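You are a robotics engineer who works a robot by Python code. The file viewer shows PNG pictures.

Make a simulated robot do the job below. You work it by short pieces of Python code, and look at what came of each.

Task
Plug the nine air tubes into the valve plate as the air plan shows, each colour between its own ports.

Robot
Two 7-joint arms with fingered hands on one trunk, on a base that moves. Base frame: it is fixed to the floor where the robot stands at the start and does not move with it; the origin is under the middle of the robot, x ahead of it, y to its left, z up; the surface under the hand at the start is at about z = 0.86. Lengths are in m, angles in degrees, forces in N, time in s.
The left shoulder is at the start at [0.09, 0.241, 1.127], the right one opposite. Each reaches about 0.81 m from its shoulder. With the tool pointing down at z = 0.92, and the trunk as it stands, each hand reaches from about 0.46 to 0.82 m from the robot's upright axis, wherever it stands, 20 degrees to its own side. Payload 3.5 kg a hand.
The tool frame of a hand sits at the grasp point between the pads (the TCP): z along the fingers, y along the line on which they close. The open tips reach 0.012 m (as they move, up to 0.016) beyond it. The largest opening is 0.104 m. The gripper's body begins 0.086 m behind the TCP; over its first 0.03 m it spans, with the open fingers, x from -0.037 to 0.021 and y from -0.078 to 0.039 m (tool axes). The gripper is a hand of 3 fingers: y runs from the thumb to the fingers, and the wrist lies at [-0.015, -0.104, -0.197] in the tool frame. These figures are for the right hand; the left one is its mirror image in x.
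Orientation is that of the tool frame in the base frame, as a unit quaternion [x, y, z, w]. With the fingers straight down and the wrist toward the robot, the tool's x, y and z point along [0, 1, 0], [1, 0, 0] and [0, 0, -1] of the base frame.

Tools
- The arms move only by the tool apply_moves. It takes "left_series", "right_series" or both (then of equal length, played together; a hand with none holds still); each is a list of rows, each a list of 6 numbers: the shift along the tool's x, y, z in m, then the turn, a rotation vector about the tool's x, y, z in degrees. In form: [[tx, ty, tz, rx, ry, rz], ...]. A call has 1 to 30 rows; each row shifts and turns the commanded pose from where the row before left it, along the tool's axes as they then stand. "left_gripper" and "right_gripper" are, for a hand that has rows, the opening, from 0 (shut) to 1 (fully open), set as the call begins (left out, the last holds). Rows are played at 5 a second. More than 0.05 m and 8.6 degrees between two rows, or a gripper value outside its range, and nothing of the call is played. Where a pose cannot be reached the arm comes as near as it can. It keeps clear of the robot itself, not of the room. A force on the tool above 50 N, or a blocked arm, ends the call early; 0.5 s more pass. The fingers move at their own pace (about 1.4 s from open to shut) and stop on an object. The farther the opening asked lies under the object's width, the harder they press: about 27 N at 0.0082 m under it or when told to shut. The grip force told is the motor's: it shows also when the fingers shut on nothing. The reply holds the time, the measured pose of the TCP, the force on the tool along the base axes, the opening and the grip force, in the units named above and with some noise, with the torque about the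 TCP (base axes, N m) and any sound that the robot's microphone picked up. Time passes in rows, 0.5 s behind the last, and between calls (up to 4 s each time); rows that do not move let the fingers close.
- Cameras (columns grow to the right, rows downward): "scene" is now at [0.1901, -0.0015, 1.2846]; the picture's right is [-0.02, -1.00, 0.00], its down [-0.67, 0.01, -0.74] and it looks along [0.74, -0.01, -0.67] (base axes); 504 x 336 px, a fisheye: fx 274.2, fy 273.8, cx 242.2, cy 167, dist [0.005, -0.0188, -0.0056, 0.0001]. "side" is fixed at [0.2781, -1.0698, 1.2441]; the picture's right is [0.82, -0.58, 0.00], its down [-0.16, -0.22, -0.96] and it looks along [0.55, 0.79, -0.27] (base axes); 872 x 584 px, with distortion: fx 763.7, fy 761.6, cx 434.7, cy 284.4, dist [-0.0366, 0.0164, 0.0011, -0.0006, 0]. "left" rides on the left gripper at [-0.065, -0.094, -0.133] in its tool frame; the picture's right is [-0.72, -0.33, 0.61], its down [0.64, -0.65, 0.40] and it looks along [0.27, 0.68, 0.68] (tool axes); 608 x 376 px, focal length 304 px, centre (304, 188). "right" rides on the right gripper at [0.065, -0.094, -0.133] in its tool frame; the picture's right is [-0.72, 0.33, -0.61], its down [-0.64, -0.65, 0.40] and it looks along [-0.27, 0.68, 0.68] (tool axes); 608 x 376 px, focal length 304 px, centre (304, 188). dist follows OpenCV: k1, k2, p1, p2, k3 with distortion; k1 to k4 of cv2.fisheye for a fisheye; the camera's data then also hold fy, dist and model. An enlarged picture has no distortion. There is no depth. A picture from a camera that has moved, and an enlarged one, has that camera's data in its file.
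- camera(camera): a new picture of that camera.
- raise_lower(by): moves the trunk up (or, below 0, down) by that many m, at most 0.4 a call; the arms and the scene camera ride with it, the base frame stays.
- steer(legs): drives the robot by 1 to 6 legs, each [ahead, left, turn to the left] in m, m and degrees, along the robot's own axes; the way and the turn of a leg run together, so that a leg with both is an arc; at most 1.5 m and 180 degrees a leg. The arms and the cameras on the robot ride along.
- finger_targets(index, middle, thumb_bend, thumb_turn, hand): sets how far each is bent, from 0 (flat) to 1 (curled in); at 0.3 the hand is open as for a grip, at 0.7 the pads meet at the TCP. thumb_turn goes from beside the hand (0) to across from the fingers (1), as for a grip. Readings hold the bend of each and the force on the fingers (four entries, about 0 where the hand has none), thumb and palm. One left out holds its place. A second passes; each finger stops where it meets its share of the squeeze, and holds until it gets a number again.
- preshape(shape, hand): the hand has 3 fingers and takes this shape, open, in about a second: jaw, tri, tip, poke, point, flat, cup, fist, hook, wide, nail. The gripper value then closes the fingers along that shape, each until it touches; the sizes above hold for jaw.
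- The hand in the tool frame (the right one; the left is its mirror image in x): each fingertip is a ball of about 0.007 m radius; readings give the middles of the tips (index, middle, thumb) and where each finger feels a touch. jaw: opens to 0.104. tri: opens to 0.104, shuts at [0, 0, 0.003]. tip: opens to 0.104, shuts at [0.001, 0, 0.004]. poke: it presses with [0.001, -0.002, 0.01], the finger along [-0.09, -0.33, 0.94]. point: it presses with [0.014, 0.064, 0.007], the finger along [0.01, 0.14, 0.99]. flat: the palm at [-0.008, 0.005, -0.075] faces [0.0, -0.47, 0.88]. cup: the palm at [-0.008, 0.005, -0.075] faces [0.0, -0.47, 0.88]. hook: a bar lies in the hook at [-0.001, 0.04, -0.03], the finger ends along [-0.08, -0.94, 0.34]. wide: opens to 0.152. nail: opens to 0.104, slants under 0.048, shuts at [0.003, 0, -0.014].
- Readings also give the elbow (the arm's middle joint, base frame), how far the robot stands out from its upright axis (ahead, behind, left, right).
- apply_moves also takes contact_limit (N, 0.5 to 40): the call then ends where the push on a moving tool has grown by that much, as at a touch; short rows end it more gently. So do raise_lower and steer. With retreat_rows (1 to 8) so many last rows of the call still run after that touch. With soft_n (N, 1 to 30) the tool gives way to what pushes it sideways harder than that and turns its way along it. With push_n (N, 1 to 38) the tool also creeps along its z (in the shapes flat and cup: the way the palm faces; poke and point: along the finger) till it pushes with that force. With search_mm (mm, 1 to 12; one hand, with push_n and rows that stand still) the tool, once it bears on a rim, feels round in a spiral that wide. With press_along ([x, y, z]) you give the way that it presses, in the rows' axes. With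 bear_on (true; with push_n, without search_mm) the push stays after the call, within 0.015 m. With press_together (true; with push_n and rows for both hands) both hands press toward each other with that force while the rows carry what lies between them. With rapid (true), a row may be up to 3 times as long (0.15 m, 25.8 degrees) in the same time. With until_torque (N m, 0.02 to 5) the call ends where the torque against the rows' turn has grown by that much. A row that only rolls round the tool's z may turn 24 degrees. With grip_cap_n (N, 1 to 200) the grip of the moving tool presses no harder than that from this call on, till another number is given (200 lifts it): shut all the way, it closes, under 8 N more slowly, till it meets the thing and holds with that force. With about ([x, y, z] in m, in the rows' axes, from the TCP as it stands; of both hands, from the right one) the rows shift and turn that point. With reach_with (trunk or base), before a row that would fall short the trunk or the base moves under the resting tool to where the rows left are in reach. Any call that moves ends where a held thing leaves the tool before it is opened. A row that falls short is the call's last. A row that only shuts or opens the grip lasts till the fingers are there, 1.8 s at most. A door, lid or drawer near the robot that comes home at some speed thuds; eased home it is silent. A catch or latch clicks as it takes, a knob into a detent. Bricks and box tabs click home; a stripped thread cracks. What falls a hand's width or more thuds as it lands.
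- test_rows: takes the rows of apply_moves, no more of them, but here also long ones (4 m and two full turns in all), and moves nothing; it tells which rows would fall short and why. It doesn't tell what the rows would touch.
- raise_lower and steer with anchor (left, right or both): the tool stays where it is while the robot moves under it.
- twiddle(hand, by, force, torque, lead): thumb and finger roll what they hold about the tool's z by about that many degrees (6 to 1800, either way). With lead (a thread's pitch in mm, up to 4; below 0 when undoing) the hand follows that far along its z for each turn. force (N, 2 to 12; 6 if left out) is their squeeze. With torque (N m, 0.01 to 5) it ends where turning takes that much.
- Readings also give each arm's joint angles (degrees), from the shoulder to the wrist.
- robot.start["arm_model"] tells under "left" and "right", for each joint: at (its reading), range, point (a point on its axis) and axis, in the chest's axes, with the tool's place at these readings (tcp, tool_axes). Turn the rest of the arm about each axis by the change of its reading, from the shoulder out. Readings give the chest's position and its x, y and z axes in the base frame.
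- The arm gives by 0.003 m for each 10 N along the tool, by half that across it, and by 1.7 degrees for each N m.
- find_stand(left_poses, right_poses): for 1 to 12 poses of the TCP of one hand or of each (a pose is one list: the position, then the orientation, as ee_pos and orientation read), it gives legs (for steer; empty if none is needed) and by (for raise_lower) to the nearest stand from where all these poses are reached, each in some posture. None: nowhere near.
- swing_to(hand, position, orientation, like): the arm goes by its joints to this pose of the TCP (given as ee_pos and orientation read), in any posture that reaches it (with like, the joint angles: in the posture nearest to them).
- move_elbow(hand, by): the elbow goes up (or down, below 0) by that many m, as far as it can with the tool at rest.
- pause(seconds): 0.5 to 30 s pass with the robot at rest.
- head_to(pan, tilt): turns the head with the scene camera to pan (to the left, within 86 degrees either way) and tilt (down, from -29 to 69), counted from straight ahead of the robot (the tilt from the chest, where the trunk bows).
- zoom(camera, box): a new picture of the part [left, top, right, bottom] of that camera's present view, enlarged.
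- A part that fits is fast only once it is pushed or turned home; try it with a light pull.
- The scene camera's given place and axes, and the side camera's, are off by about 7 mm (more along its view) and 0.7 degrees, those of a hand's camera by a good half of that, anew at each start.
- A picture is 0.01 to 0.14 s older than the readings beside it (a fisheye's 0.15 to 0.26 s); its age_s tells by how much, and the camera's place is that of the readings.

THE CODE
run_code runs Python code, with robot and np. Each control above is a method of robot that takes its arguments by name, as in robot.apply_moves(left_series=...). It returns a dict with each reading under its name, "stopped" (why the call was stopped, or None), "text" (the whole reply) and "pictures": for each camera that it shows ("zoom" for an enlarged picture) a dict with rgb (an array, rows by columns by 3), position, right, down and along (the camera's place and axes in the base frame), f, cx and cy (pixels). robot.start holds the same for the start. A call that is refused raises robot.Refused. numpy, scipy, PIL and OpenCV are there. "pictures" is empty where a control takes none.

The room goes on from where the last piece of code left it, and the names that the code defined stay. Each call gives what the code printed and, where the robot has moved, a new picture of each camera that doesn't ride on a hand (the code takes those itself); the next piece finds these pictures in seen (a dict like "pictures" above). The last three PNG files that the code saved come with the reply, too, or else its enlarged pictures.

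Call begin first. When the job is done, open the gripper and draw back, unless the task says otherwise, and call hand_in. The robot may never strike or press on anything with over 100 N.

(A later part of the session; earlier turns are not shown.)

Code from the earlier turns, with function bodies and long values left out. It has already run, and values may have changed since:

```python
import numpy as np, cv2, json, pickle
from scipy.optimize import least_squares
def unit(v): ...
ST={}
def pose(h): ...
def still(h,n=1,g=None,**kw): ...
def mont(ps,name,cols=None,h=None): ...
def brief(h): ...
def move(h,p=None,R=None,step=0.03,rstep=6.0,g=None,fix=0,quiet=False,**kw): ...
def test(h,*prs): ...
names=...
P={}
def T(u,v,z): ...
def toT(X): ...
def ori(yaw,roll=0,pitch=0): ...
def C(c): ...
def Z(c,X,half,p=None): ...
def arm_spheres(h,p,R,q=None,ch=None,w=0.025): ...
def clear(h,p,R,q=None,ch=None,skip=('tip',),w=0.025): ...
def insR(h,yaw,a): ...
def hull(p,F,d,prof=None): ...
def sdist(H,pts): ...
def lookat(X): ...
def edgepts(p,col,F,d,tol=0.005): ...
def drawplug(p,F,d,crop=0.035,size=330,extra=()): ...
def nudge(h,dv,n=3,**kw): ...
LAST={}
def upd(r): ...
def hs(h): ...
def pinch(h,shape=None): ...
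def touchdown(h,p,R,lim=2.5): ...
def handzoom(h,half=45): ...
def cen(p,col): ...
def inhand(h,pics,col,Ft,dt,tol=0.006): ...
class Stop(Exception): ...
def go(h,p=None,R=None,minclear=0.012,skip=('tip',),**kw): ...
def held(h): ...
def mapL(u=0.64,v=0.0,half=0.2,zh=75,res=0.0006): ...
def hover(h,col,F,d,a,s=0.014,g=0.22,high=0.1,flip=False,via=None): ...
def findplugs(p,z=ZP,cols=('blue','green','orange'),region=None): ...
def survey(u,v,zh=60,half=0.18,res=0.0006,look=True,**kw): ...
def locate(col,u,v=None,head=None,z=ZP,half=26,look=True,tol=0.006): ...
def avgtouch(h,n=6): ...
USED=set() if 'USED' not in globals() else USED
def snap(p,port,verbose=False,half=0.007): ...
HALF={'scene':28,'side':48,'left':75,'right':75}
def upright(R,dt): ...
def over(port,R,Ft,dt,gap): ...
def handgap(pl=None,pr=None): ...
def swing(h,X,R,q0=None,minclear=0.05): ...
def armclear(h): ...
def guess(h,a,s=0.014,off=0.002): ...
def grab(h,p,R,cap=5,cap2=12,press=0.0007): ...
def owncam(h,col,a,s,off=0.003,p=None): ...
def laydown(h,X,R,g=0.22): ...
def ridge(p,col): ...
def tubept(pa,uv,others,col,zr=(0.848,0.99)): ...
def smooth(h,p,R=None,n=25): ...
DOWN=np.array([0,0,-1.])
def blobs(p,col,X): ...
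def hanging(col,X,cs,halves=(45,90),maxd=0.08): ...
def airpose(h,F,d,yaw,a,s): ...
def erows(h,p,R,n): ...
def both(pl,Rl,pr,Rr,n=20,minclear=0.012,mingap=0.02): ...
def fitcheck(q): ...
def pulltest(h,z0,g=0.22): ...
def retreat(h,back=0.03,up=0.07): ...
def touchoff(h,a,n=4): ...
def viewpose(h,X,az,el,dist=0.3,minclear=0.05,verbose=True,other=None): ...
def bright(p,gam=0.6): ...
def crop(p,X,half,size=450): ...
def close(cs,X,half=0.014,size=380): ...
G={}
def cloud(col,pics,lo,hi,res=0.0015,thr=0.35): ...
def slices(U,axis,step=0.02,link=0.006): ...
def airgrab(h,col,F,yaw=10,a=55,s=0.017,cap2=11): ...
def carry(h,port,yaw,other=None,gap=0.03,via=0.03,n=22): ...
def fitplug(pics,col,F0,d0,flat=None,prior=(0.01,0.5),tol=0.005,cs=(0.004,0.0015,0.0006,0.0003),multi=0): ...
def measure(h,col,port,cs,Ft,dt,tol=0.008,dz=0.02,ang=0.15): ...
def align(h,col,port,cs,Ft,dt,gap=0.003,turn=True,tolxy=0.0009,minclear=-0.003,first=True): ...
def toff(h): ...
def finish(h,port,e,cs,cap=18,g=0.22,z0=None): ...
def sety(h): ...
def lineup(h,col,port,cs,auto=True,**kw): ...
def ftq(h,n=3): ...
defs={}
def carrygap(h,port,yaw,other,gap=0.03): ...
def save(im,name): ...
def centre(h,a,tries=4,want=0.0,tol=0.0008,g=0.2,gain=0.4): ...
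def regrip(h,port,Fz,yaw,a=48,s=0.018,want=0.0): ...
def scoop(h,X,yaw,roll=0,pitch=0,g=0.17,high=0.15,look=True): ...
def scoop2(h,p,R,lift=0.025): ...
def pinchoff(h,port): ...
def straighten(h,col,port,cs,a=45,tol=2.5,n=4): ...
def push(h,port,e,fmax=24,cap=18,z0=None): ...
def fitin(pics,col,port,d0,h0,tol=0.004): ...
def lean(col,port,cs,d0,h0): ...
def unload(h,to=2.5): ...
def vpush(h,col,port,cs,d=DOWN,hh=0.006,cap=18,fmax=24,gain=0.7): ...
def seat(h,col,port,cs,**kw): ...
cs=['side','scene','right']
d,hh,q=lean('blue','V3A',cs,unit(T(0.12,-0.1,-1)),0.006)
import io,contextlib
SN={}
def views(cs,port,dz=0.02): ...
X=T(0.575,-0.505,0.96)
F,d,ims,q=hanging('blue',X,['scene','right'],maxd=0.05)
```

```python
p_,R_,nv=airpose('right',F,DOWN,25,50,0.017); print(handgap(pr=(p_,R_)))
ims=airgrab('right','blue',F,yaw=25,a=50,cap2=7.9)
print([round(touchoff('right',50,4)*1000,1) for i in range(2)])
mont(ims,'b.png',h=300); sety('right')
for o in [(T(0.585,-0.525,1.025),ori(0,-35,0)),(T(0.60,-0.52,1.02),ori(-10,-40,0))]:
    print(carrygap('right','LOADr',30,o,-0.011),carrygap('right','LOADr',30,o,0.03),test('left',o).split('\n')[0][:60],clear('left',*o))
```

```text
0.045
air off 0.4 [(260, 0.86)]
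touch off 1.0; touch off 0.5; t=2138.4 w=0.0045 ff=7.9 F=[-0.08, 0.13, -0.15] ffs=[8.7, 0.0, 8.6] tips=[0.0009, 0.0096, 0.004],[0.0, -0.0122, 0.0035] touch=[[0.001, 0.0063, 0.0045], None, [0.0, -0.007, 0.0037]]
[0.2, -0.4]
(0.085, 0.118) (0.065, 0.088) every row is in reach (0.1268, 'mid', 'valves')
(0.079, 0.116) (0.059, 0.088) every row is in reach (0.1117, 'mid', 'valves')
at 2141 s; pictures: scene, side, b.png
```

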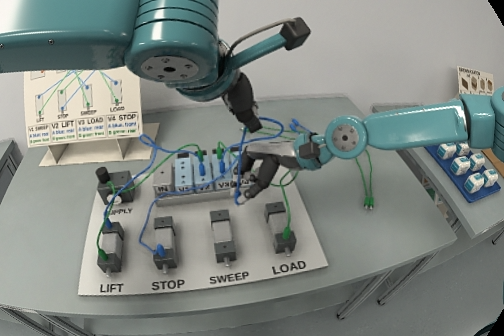

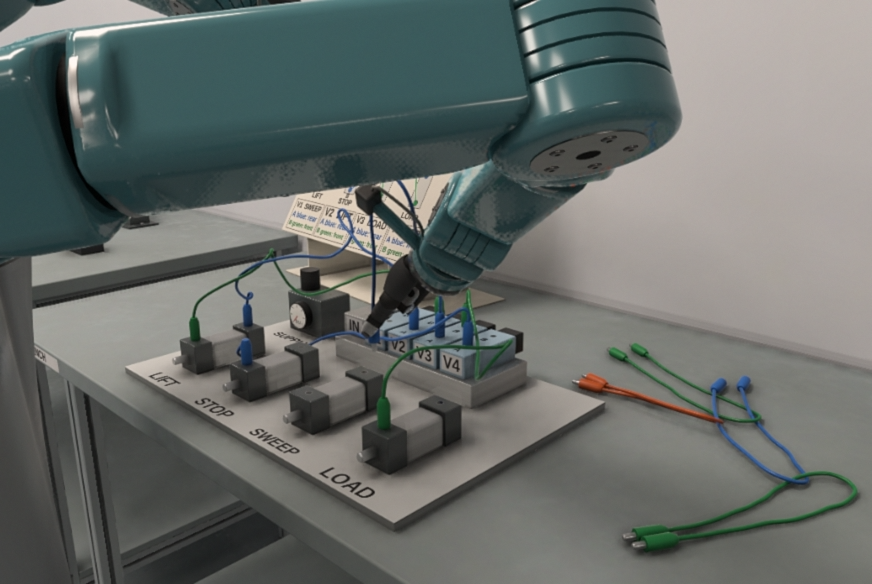

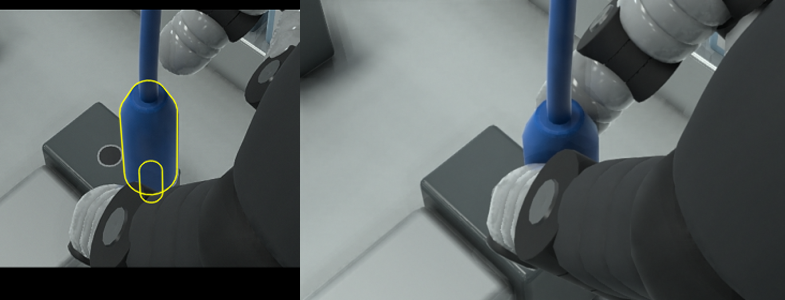

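```python
o=(T(0.605,-0.52,1.03),ori(-10,-35,0))
carry('right','LOADr',30,o,gap=0.02,via=0.02)
print(toT(ST['right_elbow']),touchoff('right',50,4))
X=P['LOADr']+[0,0,0.03]
mont([Z('scene',X,22),Z('left',X,60),Z('side',X,40)],'a.png',h=380)
cs=['side','scene','left','right']
lineup('right','blue','LOADr',cs,auto=False)
print(G['e'],touchoff('right',50,3),hs('right'))
```

```text
gap 0.052 t=2147.1 w=0.0045 ff=8.3 F=[-0.6, 0.9, -0.2] ffs=[8.7, 0.0, 8.6] tips=[0.0014, 0.0101, 0.0046],[0.0, -0.0122, 0.0035] touch=[[0.0013, 0.0057, 0.0039], None, [-0.0003, -0.0072, 0.0033]] right p=[ 0.703  -0.4726  0.9521] z=[-0.42  0.49 -0.77] y=[ 0.76  0.65 -0.  ] F=[-0.6, 0.9, -0.2] w=0.0045 ff=8.3 q=[95.2, 55.0, -107.2, 94.0, 135.1, -32.4, -8.2] (0.1596, 'wrist', 'cyl3')
[ 0.3647 -0.9142  1.1863] -0.0014200640735022763
a=50 ytilt=-1 s=18.7 off=-1.7 offy=-0.2 | tilt=1.6 tip [-0.5 -1.8 19. ] [(0, 0), (223, 0.69), (180, 0.69), (151, 0.54)] [(2, [0.0, 0.1]), (1, [-0.8, 0.4]), (1, [-1.0, 0.0]), (1, [0.9, 0.0])]
a=51 ytilt=-0 s=18.4 off=-1.2 offy=-1.5 | tilt=0.8 tip [-0.3  1.3  4.4] [(119, 0.56), (219, 0.4), (170, 0.66), (151, 0.55)] [(1, [0.0, 0.0]), (1, [-0.8, 0.4]), None, None]
a=50 ytilt=-1 s=18.2 off=-2.0 offy=-1.7 | tilt=1.3 tip [-0.2 -0.8  4.7] [(127, 0.57), (219, 0.65), (171, 0.68), (147, 0.53)] [(1, [0.0, 0.0]), (1, [-0.8, 0.4]), (1, [-1.0, 0.0]), None]
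[ 0.0001  0.0008 -0.0047] -0.0010202430532696336 t=2152.7 w=0.0045 ff=8.1 F=[0.0, 0.13, -0.11] ffs=[8.7, 0.0, 8.6] tips=[0.0014, 0.0101, 0.0046],[0.0, -0.0122, 0.0035] touch=[[0.0015, 0.0056, 0.0033], None, [0.0005, -0.0069, 0.0025]]
at 2153 s; pictures: scene, side, a.png, b.png
```

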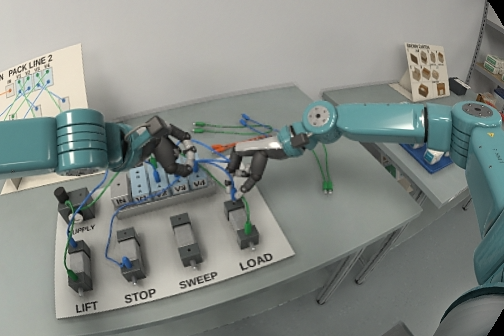

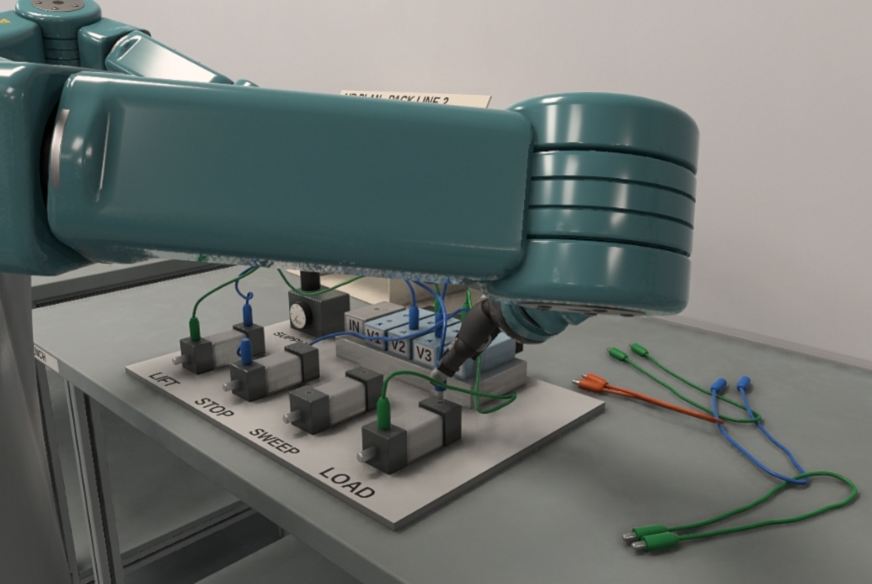

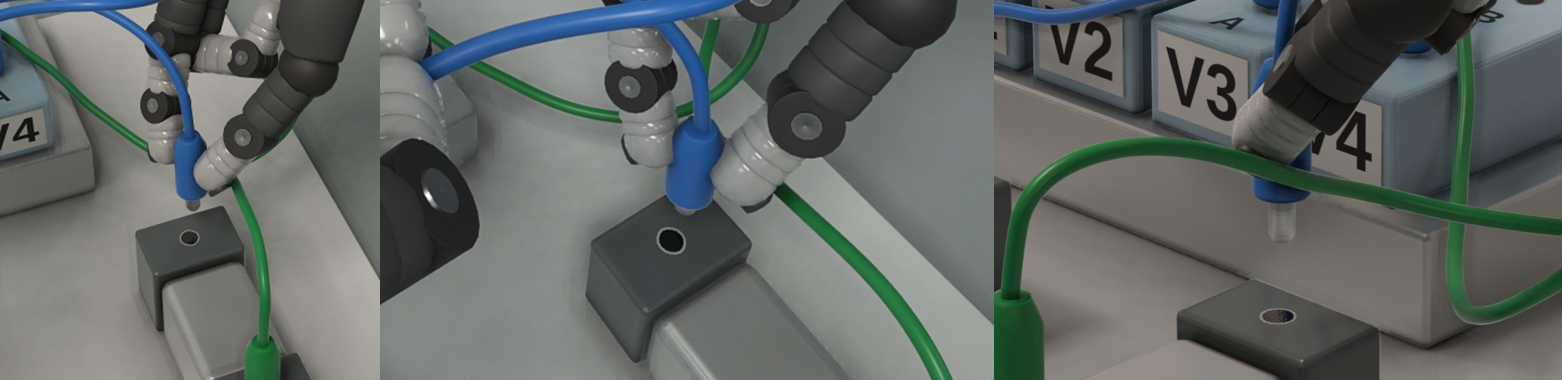

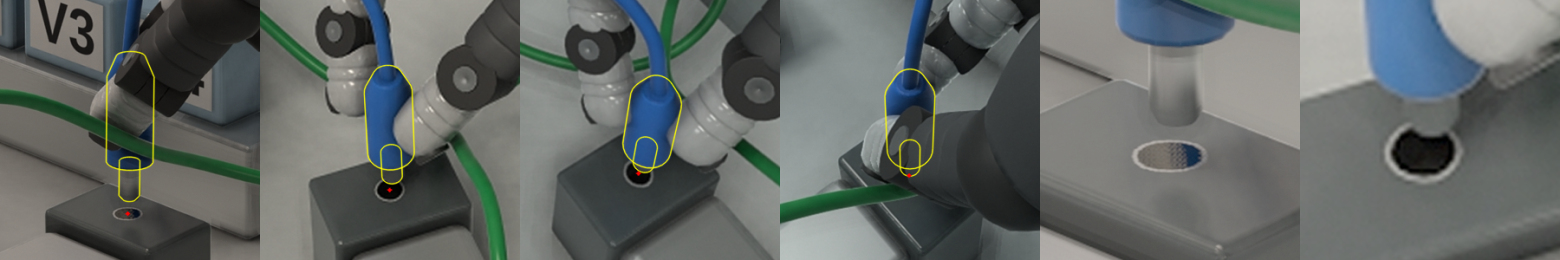

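```python
open('lib35.py','w').write('''
def enter(h,port,e):
    z0=pose(h)[0][2]+e[2]; nudge(h,[e[0]*0.8,e[1]*0.8,min(0,e[2]+0.0015)],6,grip_cap_n=10); fb=np.array(LAST[h+'_mean force']); fb[2]=np.clip(fb[2],0,2); log=[]; f=np.zeros(3); tot=np.zeros(2)
    for i in range(14):
        lat=np.clip(f[:2]*0.0002,-0.0004,0.0004)*(np.hypot(f[0],f[1])>0.4)
        if np.linalg.norm(tot+lat)>0.001: lat=lat*0
        tot+=lat; r=nudge(h,[lat[0],lat[1],-0.001],4); f=np.array(LAST[h+'_mean force'])-fb; dep=z0-pose(h)[0][2]; ft=toT(f); log.append('%.1f:%.1f(%.1f,%.1f)'%(dep*1000,f[2],ft[0],ft[1]))
        if f[2]>3.3 or r['stopped'] or not held(h) or dep>0.006: break
    print('enter',toT(fb).round(1),' '.join(log))
    if dep<0.001 or not held(h): raise Stop('on rim or lost')
    return dep
def plug(h,col,port,cs,e,**kw):
    try: dep=enter(h,port,e)
    except Stop: mont(close(cs[:2],P[port]+[0,0,0.003]),'a.png'); raise
    seat(h,col,port,cs,hh=max(0.005,0.011-dep),**kw)
''')
exec(open('lib35.py').read())
plug('right','blue','LOADr',cs,G['e'])
```

```text
enter [-0.  -0.2  0.1] -0.2:0.1(0.3,0.1) 1.0:-0.1(-0.2,0.3) 1.7:0.9(0.1,0.1) 2.2:1.5(-0.1,0.4) 3.4:2.3(0.1,0.2) 3.3:2.6(-0.1,-0.1) 3.7:3.7(0.0,0.4)
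vpush h8.8(-1,-4)>3.4(0.3,0.2)[-1] h7.4(1,-2)>4.8(0.4,0.2)[-1] h7.0(-1,-1)>6.4(0.5,0.4)[1] h5.1(-3,-1)>6.0(0.8,0.7)[0] h5.0(-2,-1)>7.5(0.7,1.1)[-0] h4.6(-1,-0)>9.1(1.1,1.5)[0] h5.3(-0,-1)>11.8(1.0,1.1)[-1] h3.3(-1,-3)>8.9(1.8,2.3)[2] SNAP
pull 11.8:6.3 11.5:3.4 10.7:2.4 10.5:1.0 10.9:0.0 11.3:-1.0 10.8:-2.4 8.7:-3.3 HOLDS
at 2187 s; pictures: scene, side, a.png
```

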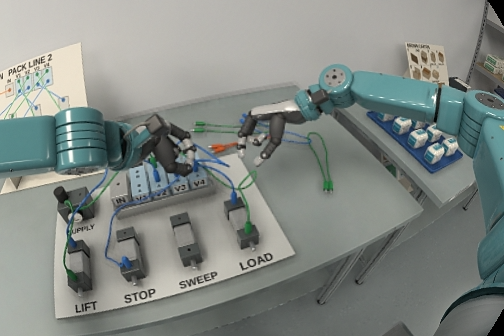

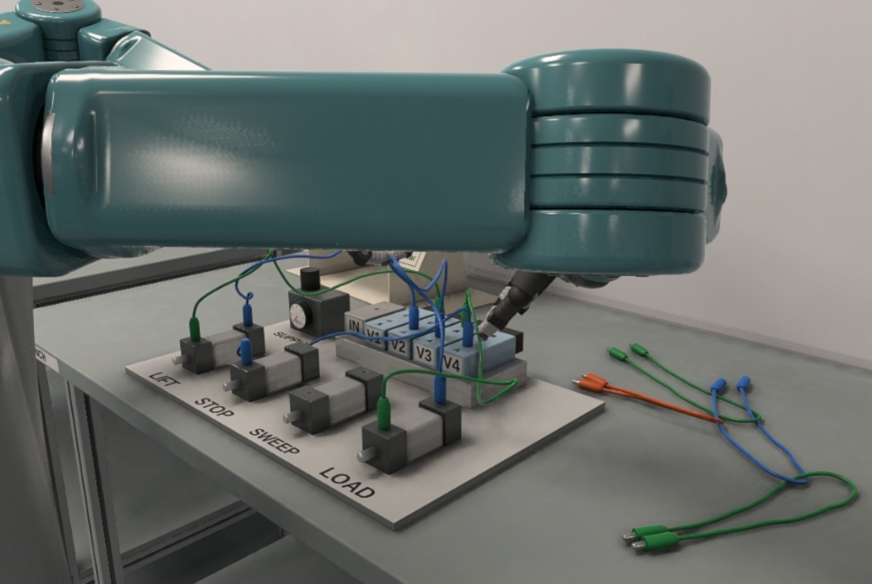

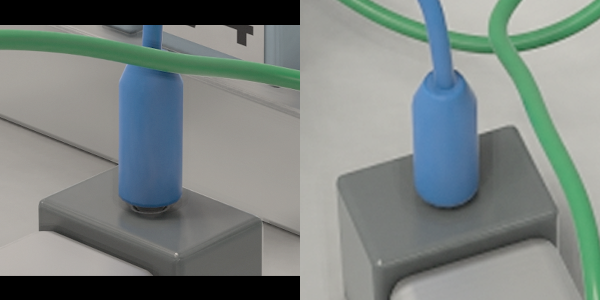

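```python
open('lib36.py','w').write('''
def press(h,to=8.0):
    log=[]; f=np.array(LAST[h+'_mean force'])
    for i in range(10):
        lat=np.clip(f[:2]*0.00015,-0.0005,0.0005); nudge(h,[lat[0],lat[1],-0.002 if f[2]<3 else -0.0013],3); f=np.array(LAST[h+'_mean force']); log.append('%.1f'%f[2])
        if f[2]>to or not held(h): break
    print('press',' '.join(log)); unload(h,2.0)
def pulltest(h,z0,g=0.22):
    log=[]; f=np.array(LAST.get(h+'_mean force',[0,0,9.]))
    for i in range(12):
        lat=np.clip(f[:2]*0.00015,-0.0005,0.0005)
        r=nudge(h,[lat[0],lat[1],0.002 if f[2]>5 else 0.001],3); f=np.array(LAST[h+'_mean force']); log.append('%.1f:%.1f'%((z0-pose(h)[0][2])*1000,f[2]))
        if f[2]<-2.2 or (z0-pose(h)[0][2])<0.004: break
    ok=f[2]<-2.2; print('pull',' '.join(log),'HOLDS' if ok else 'NOT HOLDING')
    if ok: press(h); still(h,5,g=g)
    return ok
''')
exec(open('lib36.py').read())
z0=regrip('right','LOADr',0.0015,30)
still('right',4,g=0.0,grip_cap_n=14); still('right',3); press('right',9); still('right',5,g=0.22); retreat('right')
mont(close(['side','scene'],P['LOADr']+[0,0,0.012],0.03,300),'a.png')
```

```text
touch off 1.6; touch off -0.6; t=2205.0 w=0.0055 ff=3.8 F=[0.91, 0.62, 0.53] ffs=[5.5, 0.0, 4.0] tips=[-0.0001, 0.012, 0.0049],[-0.0001, -0.0119, 0.0032] touch=[[-0.0001, 0.007, 0.0036], None, [-0.0004, -0.0053, 0.0034]]
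press 3.6 5.3 6.0 8.8 8.6 8.7 9.9
at 2223 s; pictures: scene, side, a.png
```

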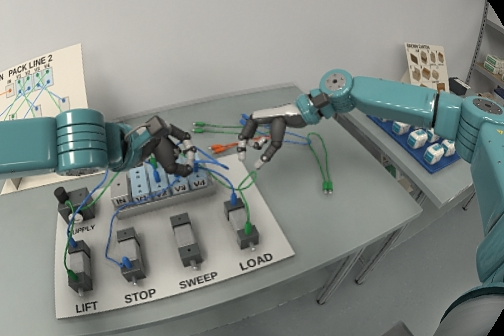

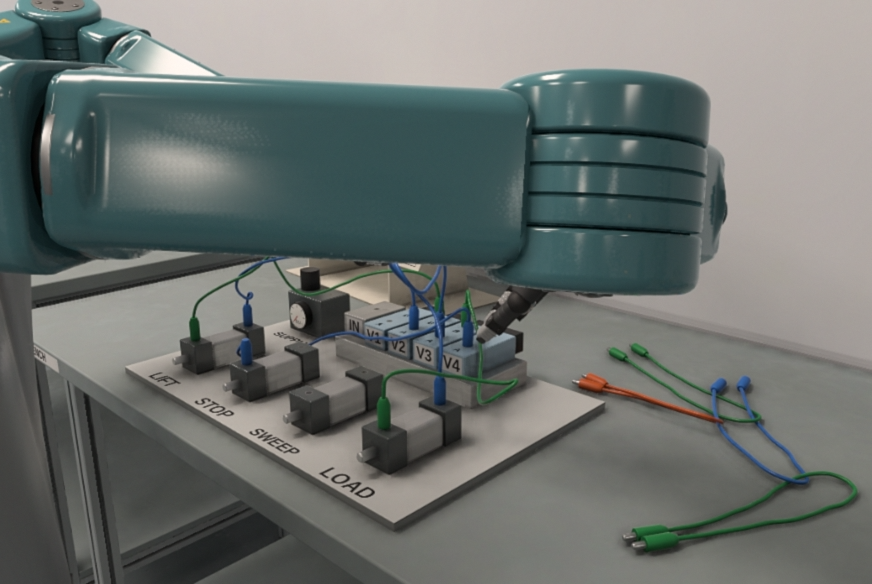

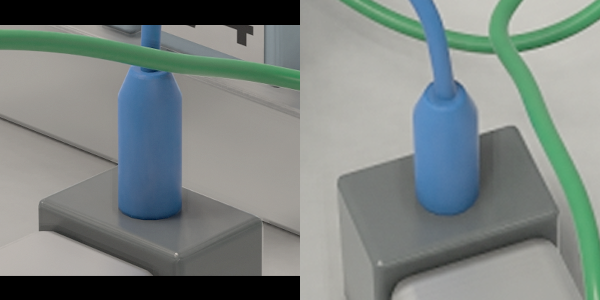

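```python
go('right',T(0.58,-0.86,1.22),ori(20,15,-10),quiet=True)
tg=(T(0.60,-0.66,1.02),ori(-10,-25,0)); print(test('left',tg).split('\n')[0][:60],clear('left',*tg))
smooth('left',T(0.60,-0.59,1.05),ori(-10,-30,0),n=10); smooth('left',*tg,n=12); print(brief('left'))
still('left',6,g=0.6)
p0,R0=pose('left'); go('left',p0-R0[:,2]*0.06+[0,0,0.04],R0,step=0.012,quiet=True)
go('left',T(0.56,-0.50,1.22),ori(-15,-25,-10),quiet=True)
go('left',T(0.56,-0.24,1.24),ori(-15,-25,-10),quiet=True)
go('right',T(0.62,-0.76,1.30),ori(20,15,-10),quiet=True)
lookat(T(0.65,-0.45,0.93)); p1=Z('scene',T(0.64,-0.45,0.94),100); p2=Z('side',T(0.64,-0.43,0.94),150)
mont([p1,p2],'a.png',h=620)
done=['LIFTf','LIFTr','STOPf','LOADf','LOADr','V2A','V2B','V3A','V3B','V4A']
ims=[]
for k in done:
    im=np.ascontiguousarray(close(['side'],P[k]+[0,0,0.004],0.012,240)[0]); cv2.putText(im,k,(4,18),0,0.6,(255,255,0),2); ims.append(im)
mont(ims,'b.png',cols=5)
```

```text
every row is in reach (0.1287, 'thumb', 'cyl3')
left p=[ 0.7115 -0.5374  1.0183] z=[ 0.   -0.42 -0.91] y=[ 1.    0.01 -0.  ] F=[-0.4, -0.1, 0.3] w=0.0 ff=10.1 q=[102.4, -8.8, -97.7, 76.1, 60.8, -55.0, 95.7]
at 2241 s; pictures: scene, side, a.png, b.png
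```

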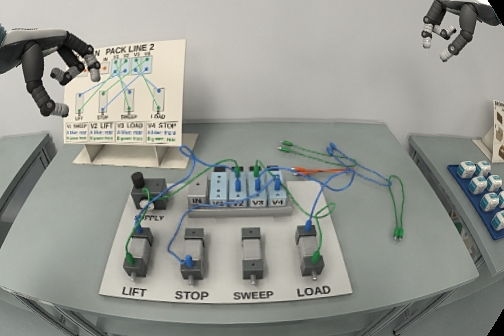

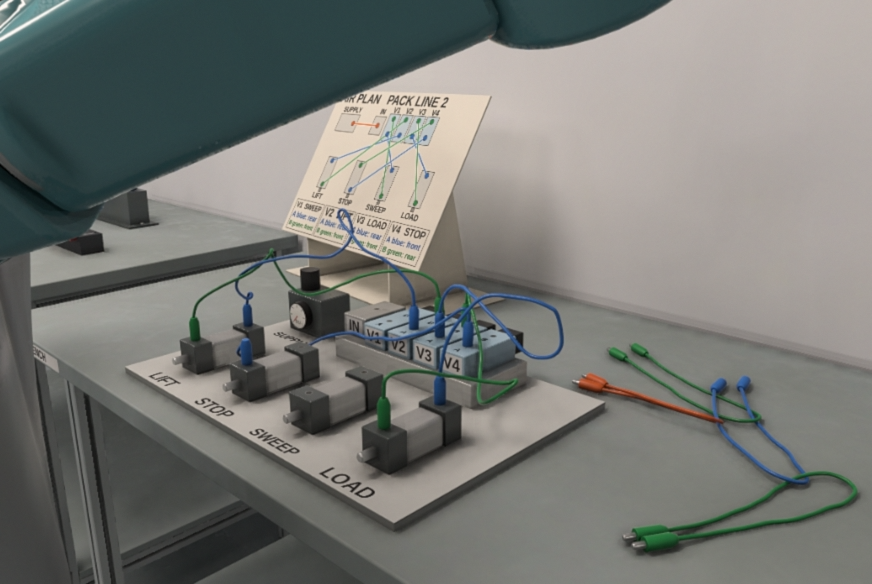

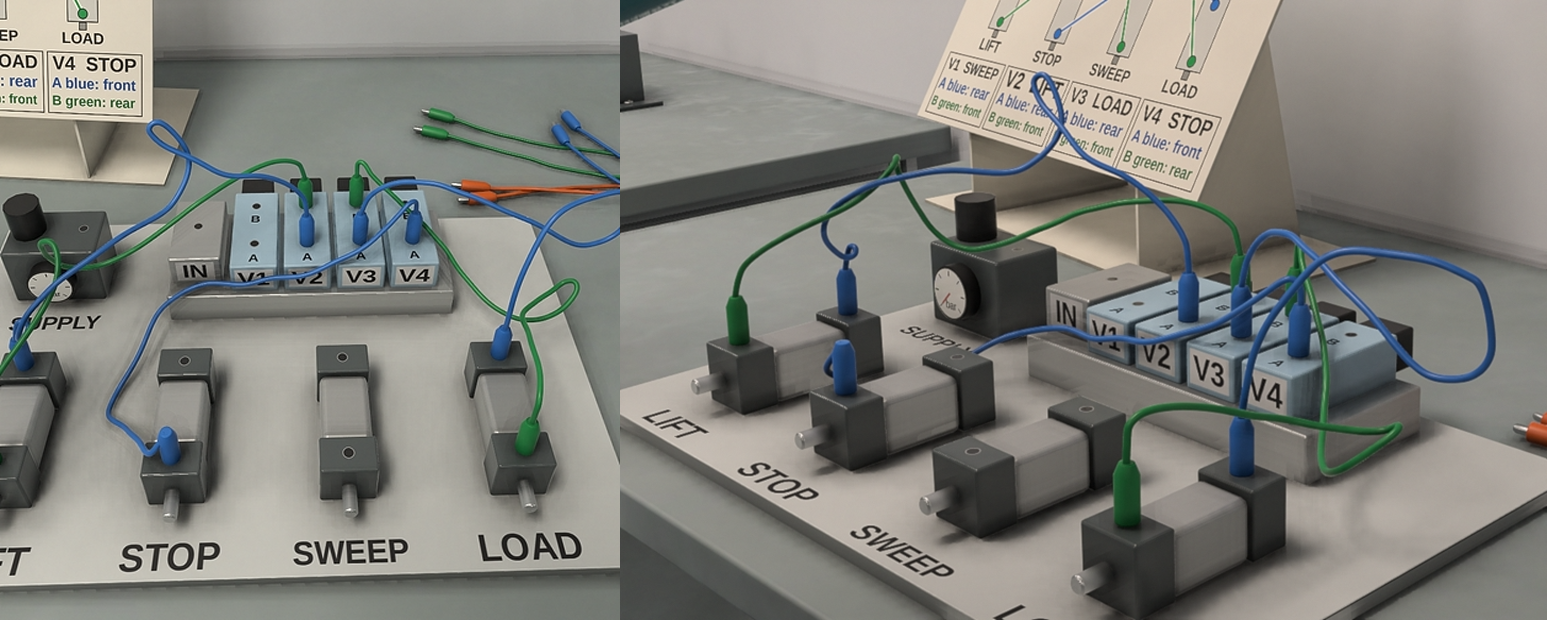

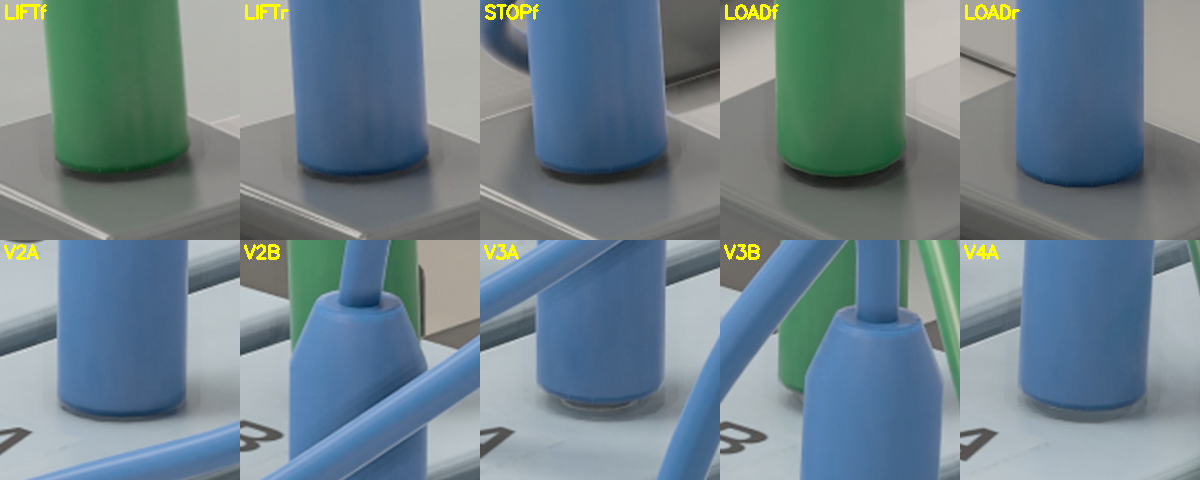

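```python
COL={k:('green' if k in('LIFTf','LOADf','SWEEPf','STOPr') or k[-1]=='B' else 'blue') for k in names}; COL['SUP']=COL['IN']='orange'; COL['STOPf']='blue'
def gaps(ks,cs=('side','scene')):
    for k in ks:
        lookat(P[k]); d,hh,q=lean(COL[k],k,list(cs),DOWN,0.001); print(k,'%.1f'%(hh*1000),(toT(d)*57.3)[:2].round(0),q,end=' | ')
gaps(done)
lookat(P['V3B']); mont([close(['scene'],P[k]+[0,0,0.004],0.012,300)[0] for k in ('V2A','V2B','V3A','V3B','V4A')],'a.png')
```

```text
LIFTf 0.4 [-1. -2.] [0.95, 0.9] | LIFTr -0.2 [-2. -1.] [0.95, 0.59] | STOPf 0.5 [-1. -0.] [0.87, 0.9] | LOADf 0.9 [-0.  0.] [0.95, 0.93] | LOADr -0.3 [ 0. -0.] [0.92, 0.95] | V2A -0.1 [-2. -1.] [0.93, 0.95] | V2B 1.4 [ 1. -2.] [0.46, 0.71] | V3A 1.7 [-0.  0.] [0.8, 0.77] | V3B 2.2 [0. 1.] [0.21, 0.83] | V4A 0.9 [-2.  2.] [0.95, 0.95] |
at 2254 s; pictures: scene, side, a.png
```

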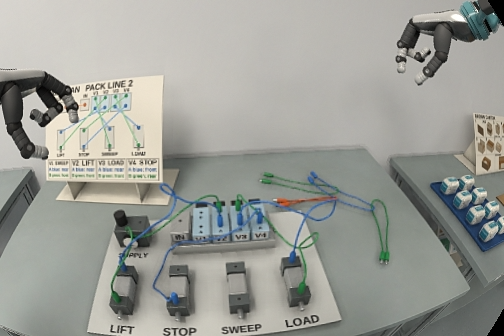

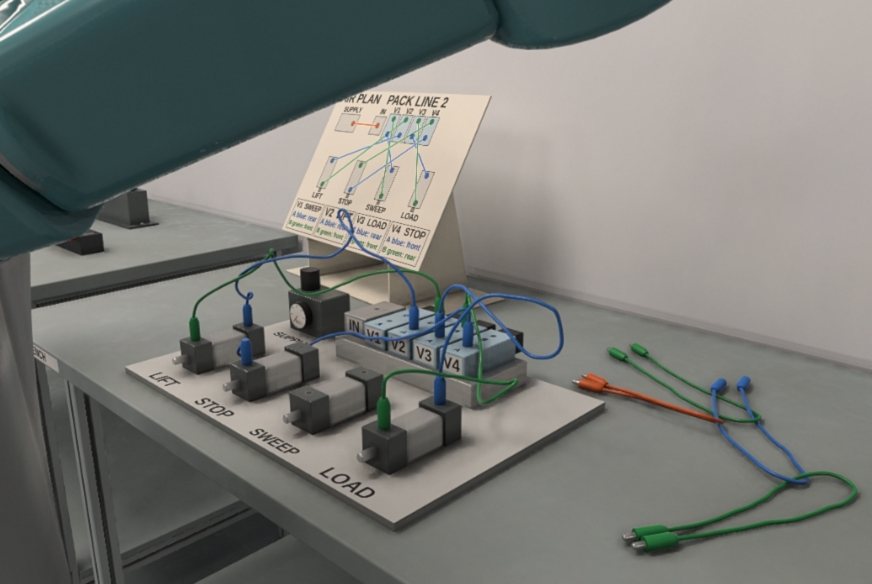

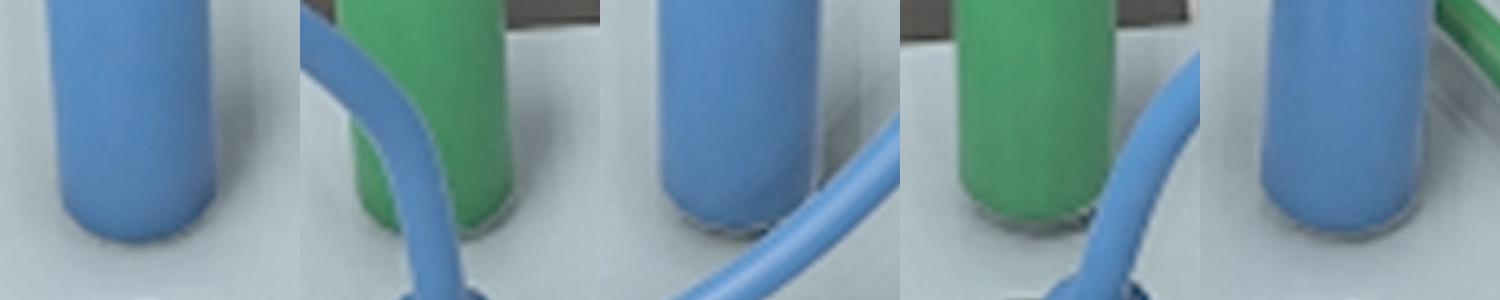

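```python
open('lib37.py','w').write('''
def elbowup(h,z=1.19):
    e=toT(ST[h+'_elbow'])
    if e[2]<z-0.015: upd(robot.move_elbow(hand=h,by=float(z-e[2])))
def reseat(h,port,Fz,yaw,a=52,s=0.019,high=0.09,to=10):
    if ST[h+'_shape']!='tip': upd(robot.preshape(shape='tip',hand=h))
    F=P[port]+[0,0,Fz]; p,R,nv=airpose(h,F,DOWN,yaw,a,s); b=p-R[:,2]*0.018
    go(h,b+[0,0,high],R,g=0.24,fix=1,quiet=True); lookat(F)
    for w in (b,p):
        r=move(h,w,R,step=0.006,contact_limit=5,quiet=True)
        if r['stopped']: print(r['stopped']); mont(close(['side','scene'],F+[0,0,0.02],0.04),'a.png'); raise Stop('touch')
    move(h,p,R,fix=1,quiet=True)
    still(h,10,g=0.0,grip_cap_n=4)
    if not held(h): raise Stop('no hold')
    centre(h,a,want=0.0,tol=0.0012,gain=0.7,tries=3); print(hs(h))
    still(h,4,g=0.0,grip_cap_n=15); still(h,3); press(h,to); im=close(['scene'],F+[0,0,0.02],0.035,300)
    still(h,5,g=0.24)
    for w in (b,b+[0,0,high]):
        r=move(h,w,R,step=0.008,contact_limit=5,quiet=True)
        if r['stopped']: print(r['stopped']); mont(close(['side','scene'],F+[0,0,0.04],0.06),'a.png'); raise Stop('snag')
    return im+close(['side','scene'],P[port]+[0,0,0.004],0.012,300)
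''')
exec(open('lib37.py').read())
mont(reseat('right','V3B',0.002,18),'a.png'); print(LAST['text'][:600])
```

```text
Traceback (most recent call last):
  File "code187", line 24, in <module>
    mont(reseat('right','V3B',0.002,18),'a.png'); print(LAST['text'][:600])
         ~~~~~~^^^^^^^^^^^^^^^^^^^^^^^^
Stop: no hold
at 2272 s; pictures: scene, side
```

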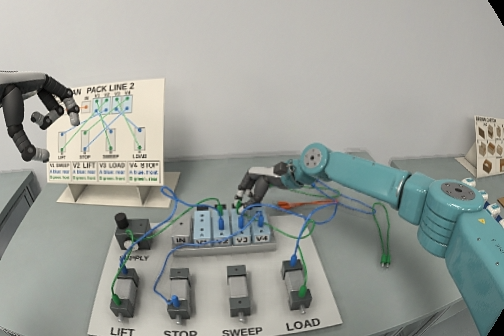

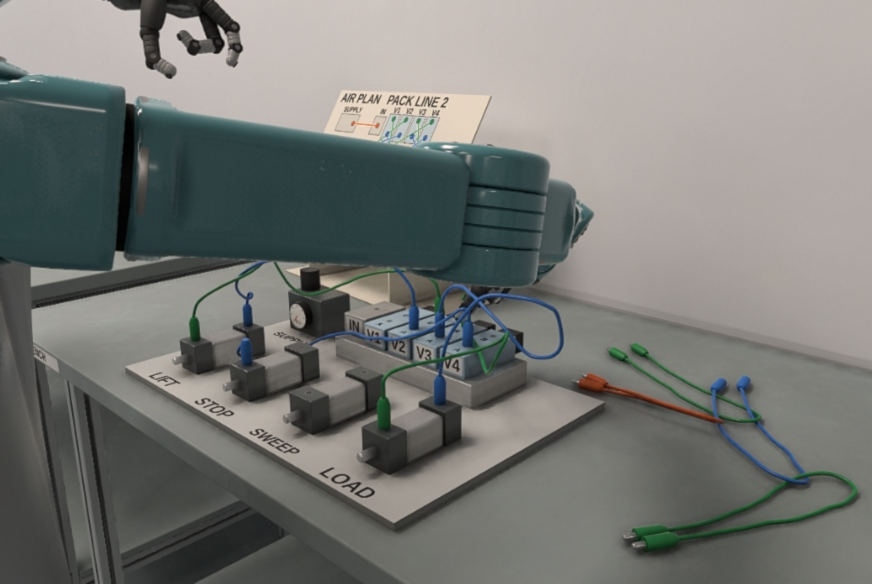

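```python
print(hs('right'),pinchoff('right','V3B'))
X=P['V3B']+[0,0,0.02]
mont([Z('scene',X,16),handzoom('right',70),Z('side',X,30)],'a.png',h=420)
```

```text
t=2271.8 w=0.0093 ff=4.1 F=[-0.43, -0.33, 1.8] ffs=[5.0, 0.1, 0.0] tips=[0.0007, 0.0128, 0.0045],[0.001, -0.0138, 0.0026] touch=[[-0.0002, 0.0081, 0.0036], None, None] [-0.7089  2.4515 20.517 ]
at 2274 s; pictures: a.png
```

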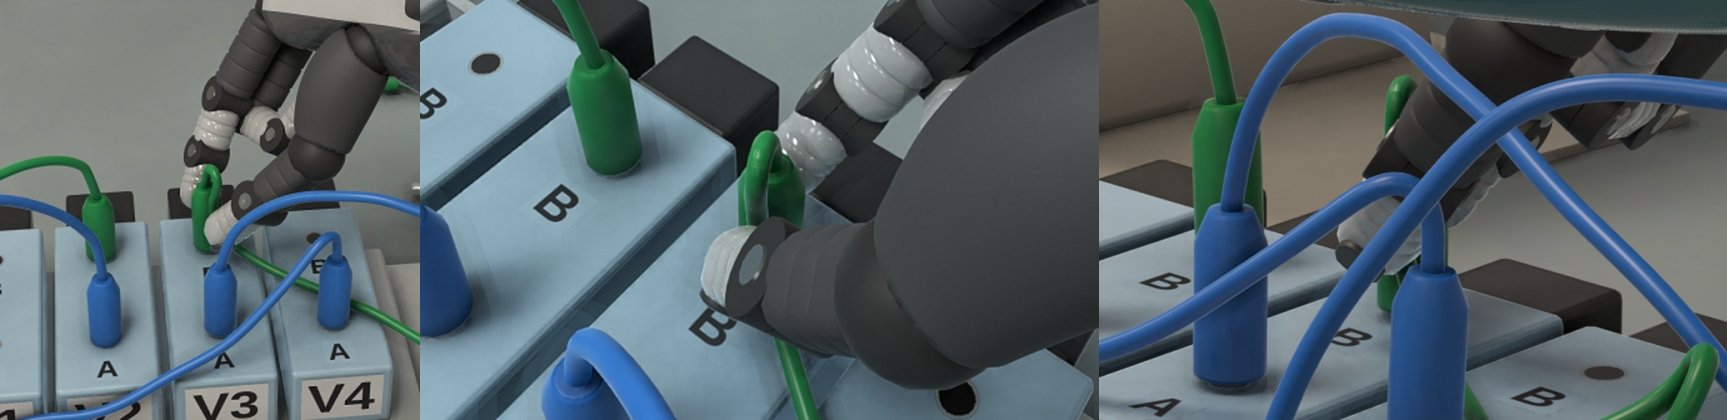

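```python
still('right',5,g=0.26); p0,R0=pose('right')
r=move('right',p0-R0[:,2]*0.018,R0,step=0.006,contact_limit=5,quiet=True); print(r['stopped'])
r=move('right',p0-R0[:,2]*0.018+[0,0,0.09],R0,step=0.008,contact_limit=5,quiet=True); print(r['stopped'])
def plugclear(h,p,R,w=0.025,skip=()):
    nm,Xs,r=arm_spheres(h,p,R,None,None,w); best=(9,)
    for k in USED:
        if k in skip: continue
        A=P[k]; Q=np.c_[np.full(len(Xs),A[0]),np.full(len(Xs),A[1]),np.clip(Xs[:,2],A[2],A[2]+0.026)]; dd=np.linalg.norm(Xs-Q,axis=1)-r-0.006; i=dd.argmin()
        if dd[i]<best[0]: best=(round(float(dd[i]),4),nm[i],k)
    return best
for yaw in (-40,-20,0):
    for a in (52,65):
        p_,R_,nv=airpose('right',P['V3B'],DOWN,yaw,a,0.019); print(yaw,a,plugclear('right',p_,R_,skip=('V3B',)),test('right',(p_,R_)).split('\n')[0][:40])
mont([Z('scene',X,22),C('right')],'a.png',h=420)
```

```text
None
None
-40 52 (0.0072, 'thumb', 'V3A') every row is in reach
-40 65 (0.0113, 'thumb', 'V3A') every row is in reach
-20 52 (0.0041, 'thumb', 'V3A') every row is in reach
-20 65 (0.0064, 'thumb', 'V3A') every row is in reach
0 52 (0.0094, 'thumb', 'V3A') every row is in reach
0 65 (0.0087, 'thumb', 'V3A') every row is in reach
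at 2284 s; pictures: scene, side, a.png
```

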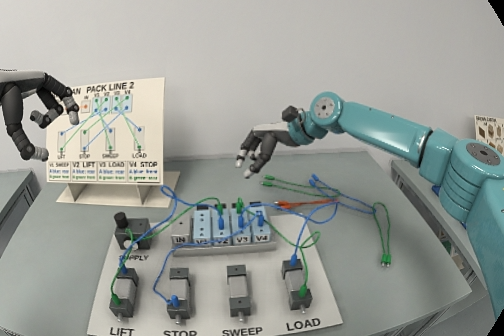

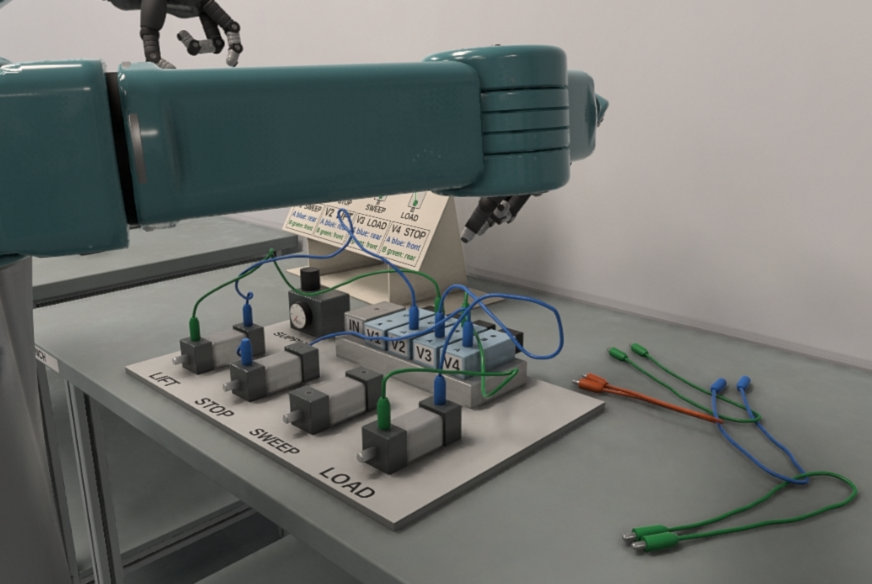

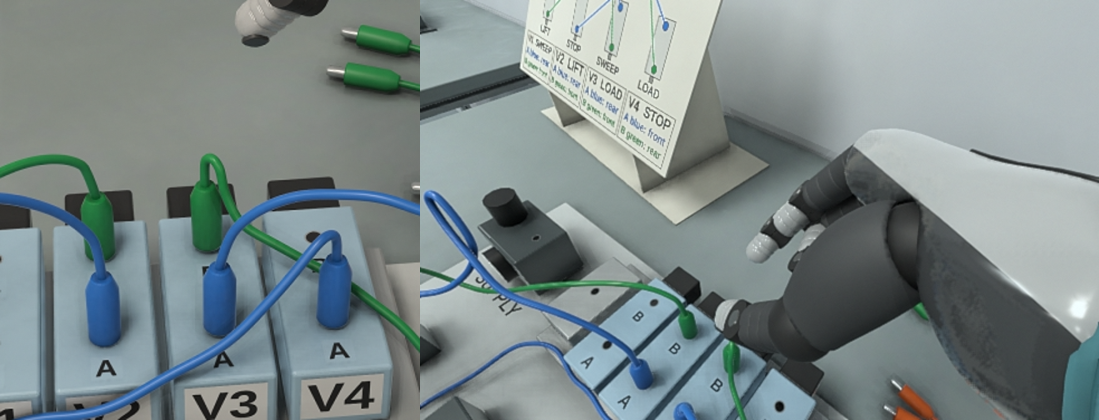

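```python
p_,R_,nv=airpose('right',P['V3B'],DOWN,-50,65,0.019); print(plugclear('right',p_,R_,skip=('V3B',)),test('right',(p_+[0,0,0.1],R_),(p_,R_)).split('\n')[0][:40])
mont(reseat('right','V3B',0.002,-50,a=65),'a.png')
```

```text
(0.0156, 'thumb', 'V3A') every row is in reach
touch off 2.9; touch off -0.1; t=2307.9 w=0.0065 ff=4.4 F=[-0.99, 0.43, 0.43] ffs=[4.3, 0.1, 5.6] tips=[0.0002, 0.0096, 0.0037],[-0.0001, -0.0131, 0.003] touch=[[-0.0003, 0.0045, 0.0039], None, [-0.0007, -0.0064, 0.0043]]
press 3.1 3.4 6.1 7.5 8.7 8.6 9.0 11.0
at 2328 s; pictures: scene, side, a.png
```

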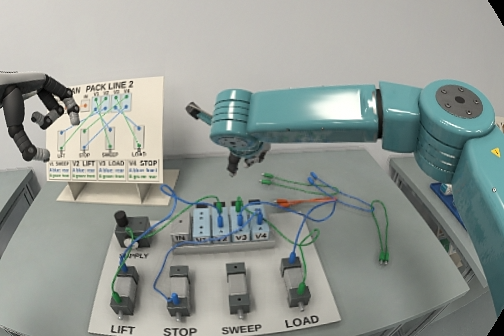

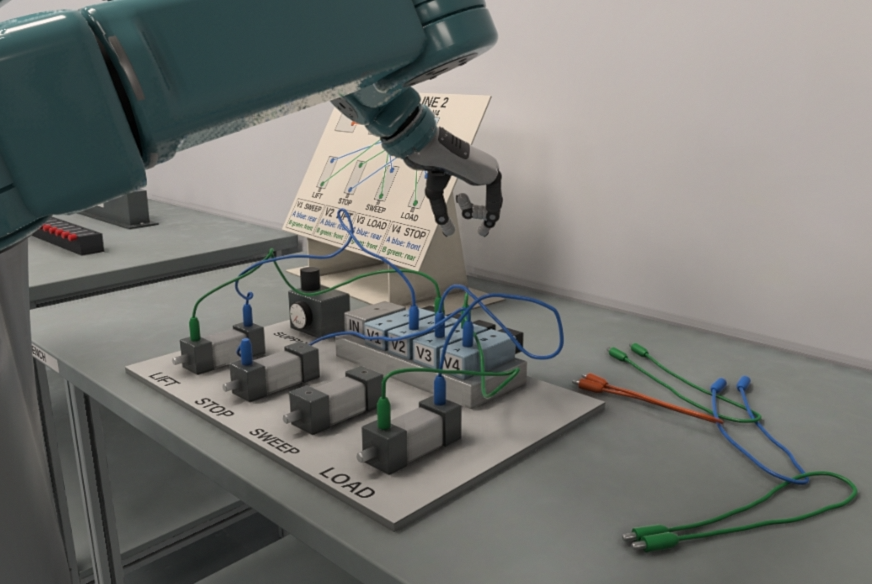

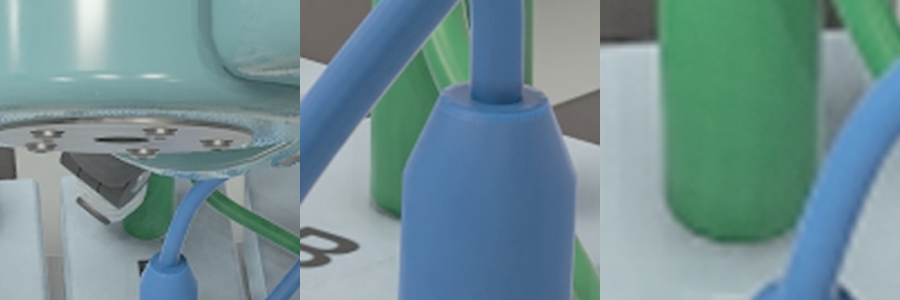

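```python
for k,yaws in (('V2B',(20,35,50)),('V3A',(-10,5,20)),('V4A',(10,25,40)),('LOADf',(60,80))):
    for yaw in yaws:
        p_,R_,nv=airpose('right',P[k],DOWN,yaw,65,0.019); print(k,yaw,plugclear('right',p_,R_,skip=(k,)),test('right',(p_+[0,0,0.1],R_),(p_,R_)).split('\n')[0][:30])
mont(reseat('right','V2B',0.0015,30,a=62),'a.png')
```

```text
V2B 20 (0.0166, 'thumb', 'V2A') every row is in reach
V2B 35 (0.0157, 'thumb', 'V3B') every row is in reach
V2B 50 (0.009, 'thumb', 'V3B') right hand would fall short: r
V3A -10 (0.011, 'mid', 'V4A') every row is in reach
V3A 5 (0.0099, 'fing', 'V3B') every row is in reach
V3A 20 (0.0099, 'mid', 'V3B') every row is in reach
V4A 10 (0.0329, 'tip', 'V3A') every row is in reach
V4A 25 (0.0278, 'tip', 'V3A') every row is in reach
V4A 40 (0.0228, 'tip', 'V3A') every row is in reach
LOADf 60 (0.0285, 'mid', 'LOADr') every row is in reach
LOADf 80 (0.04, 'mid', 'LOADr') every row is in reach
touch off 0.6; t=2344.2 w=0.0092 ff=4.5 F=[0.45, -0.79, 0.44] ffs=[3.8, 0.0, 4.1] tips=[0.0008, 0.0116, 0.0049],[0.0004, -0.0136, 0.003] touch=[[0.0005, 0.006, 0.0048], None, [0.0013, -0.0065, 0.0039]]
press 2.5 4.7 6.8 8.1 9.4 12.9
at 2364 s; pictures: scene, side, a.png
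```

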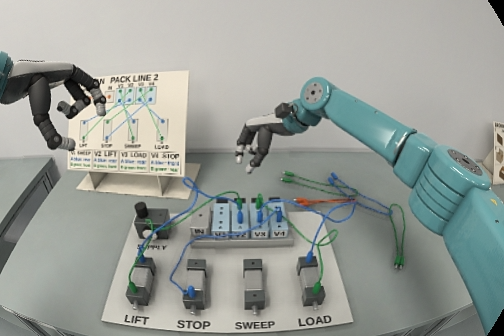

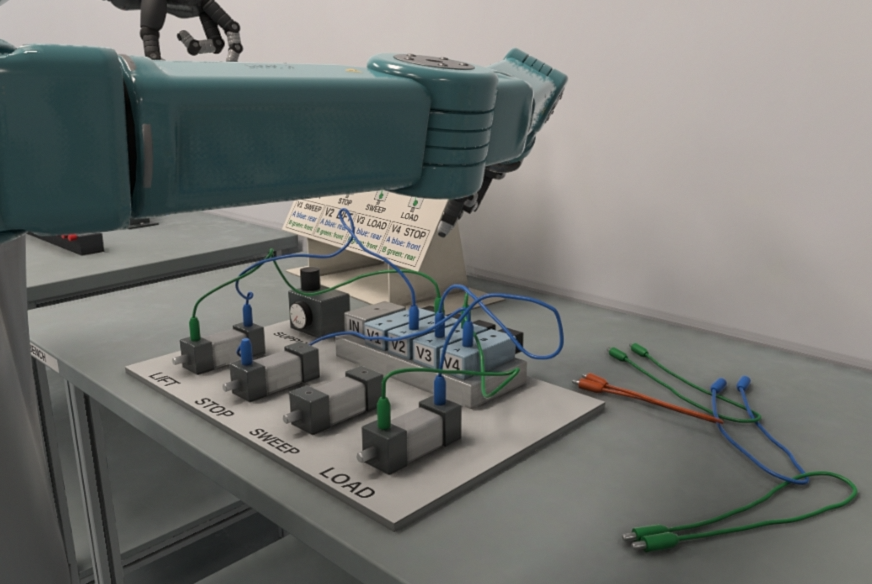

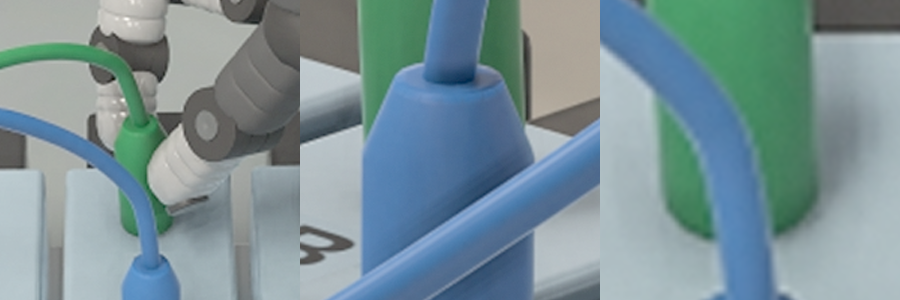

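```python
mont(reseat('right','V3A',0.0017,5,a=62,to=11),'a.png')
mont(reseat('right','V4A',0.001,20,a=62,to=11),'b.png')
```

```text
touch off -1.2; touch off 1.4; touch off 1.2; touch off -0.6; t=2405.3 w=0.0061 ff=3.9 F=[1.43, -0.33, 0.17] ffs=[5.4, 0.0, 4.4] tips=[0.0014, 0.0104, 0.0048],[-0.0001, -0.0139, 0.0034] touch=[[0.0001, 0.0058, 0.0048], None, [0.0008, -0.0071, 0.0028]]
press 2.4 4.9 6.5 7.1 7.6 8.6 10.0 11.4
touch off -0.3; t=2439.4 w=0.0022 ff=4.0 F=[0.82, -0.08, 1.42] ffs=[6.0, 0.0, 5.4] tips=[0.0016, 0.0117, 0.0049],[-0.0002, -0.0118, 0.0036] touch=[[0.0013, 0.0055, 0.0055], None, [0.0, -0.0057, 0.0032]]
press 1.6 5.4 6.5 8.1 9.0 9.6 11.0 12.7
at 2459 s; pictures: scene, side, a.png, b.png
```

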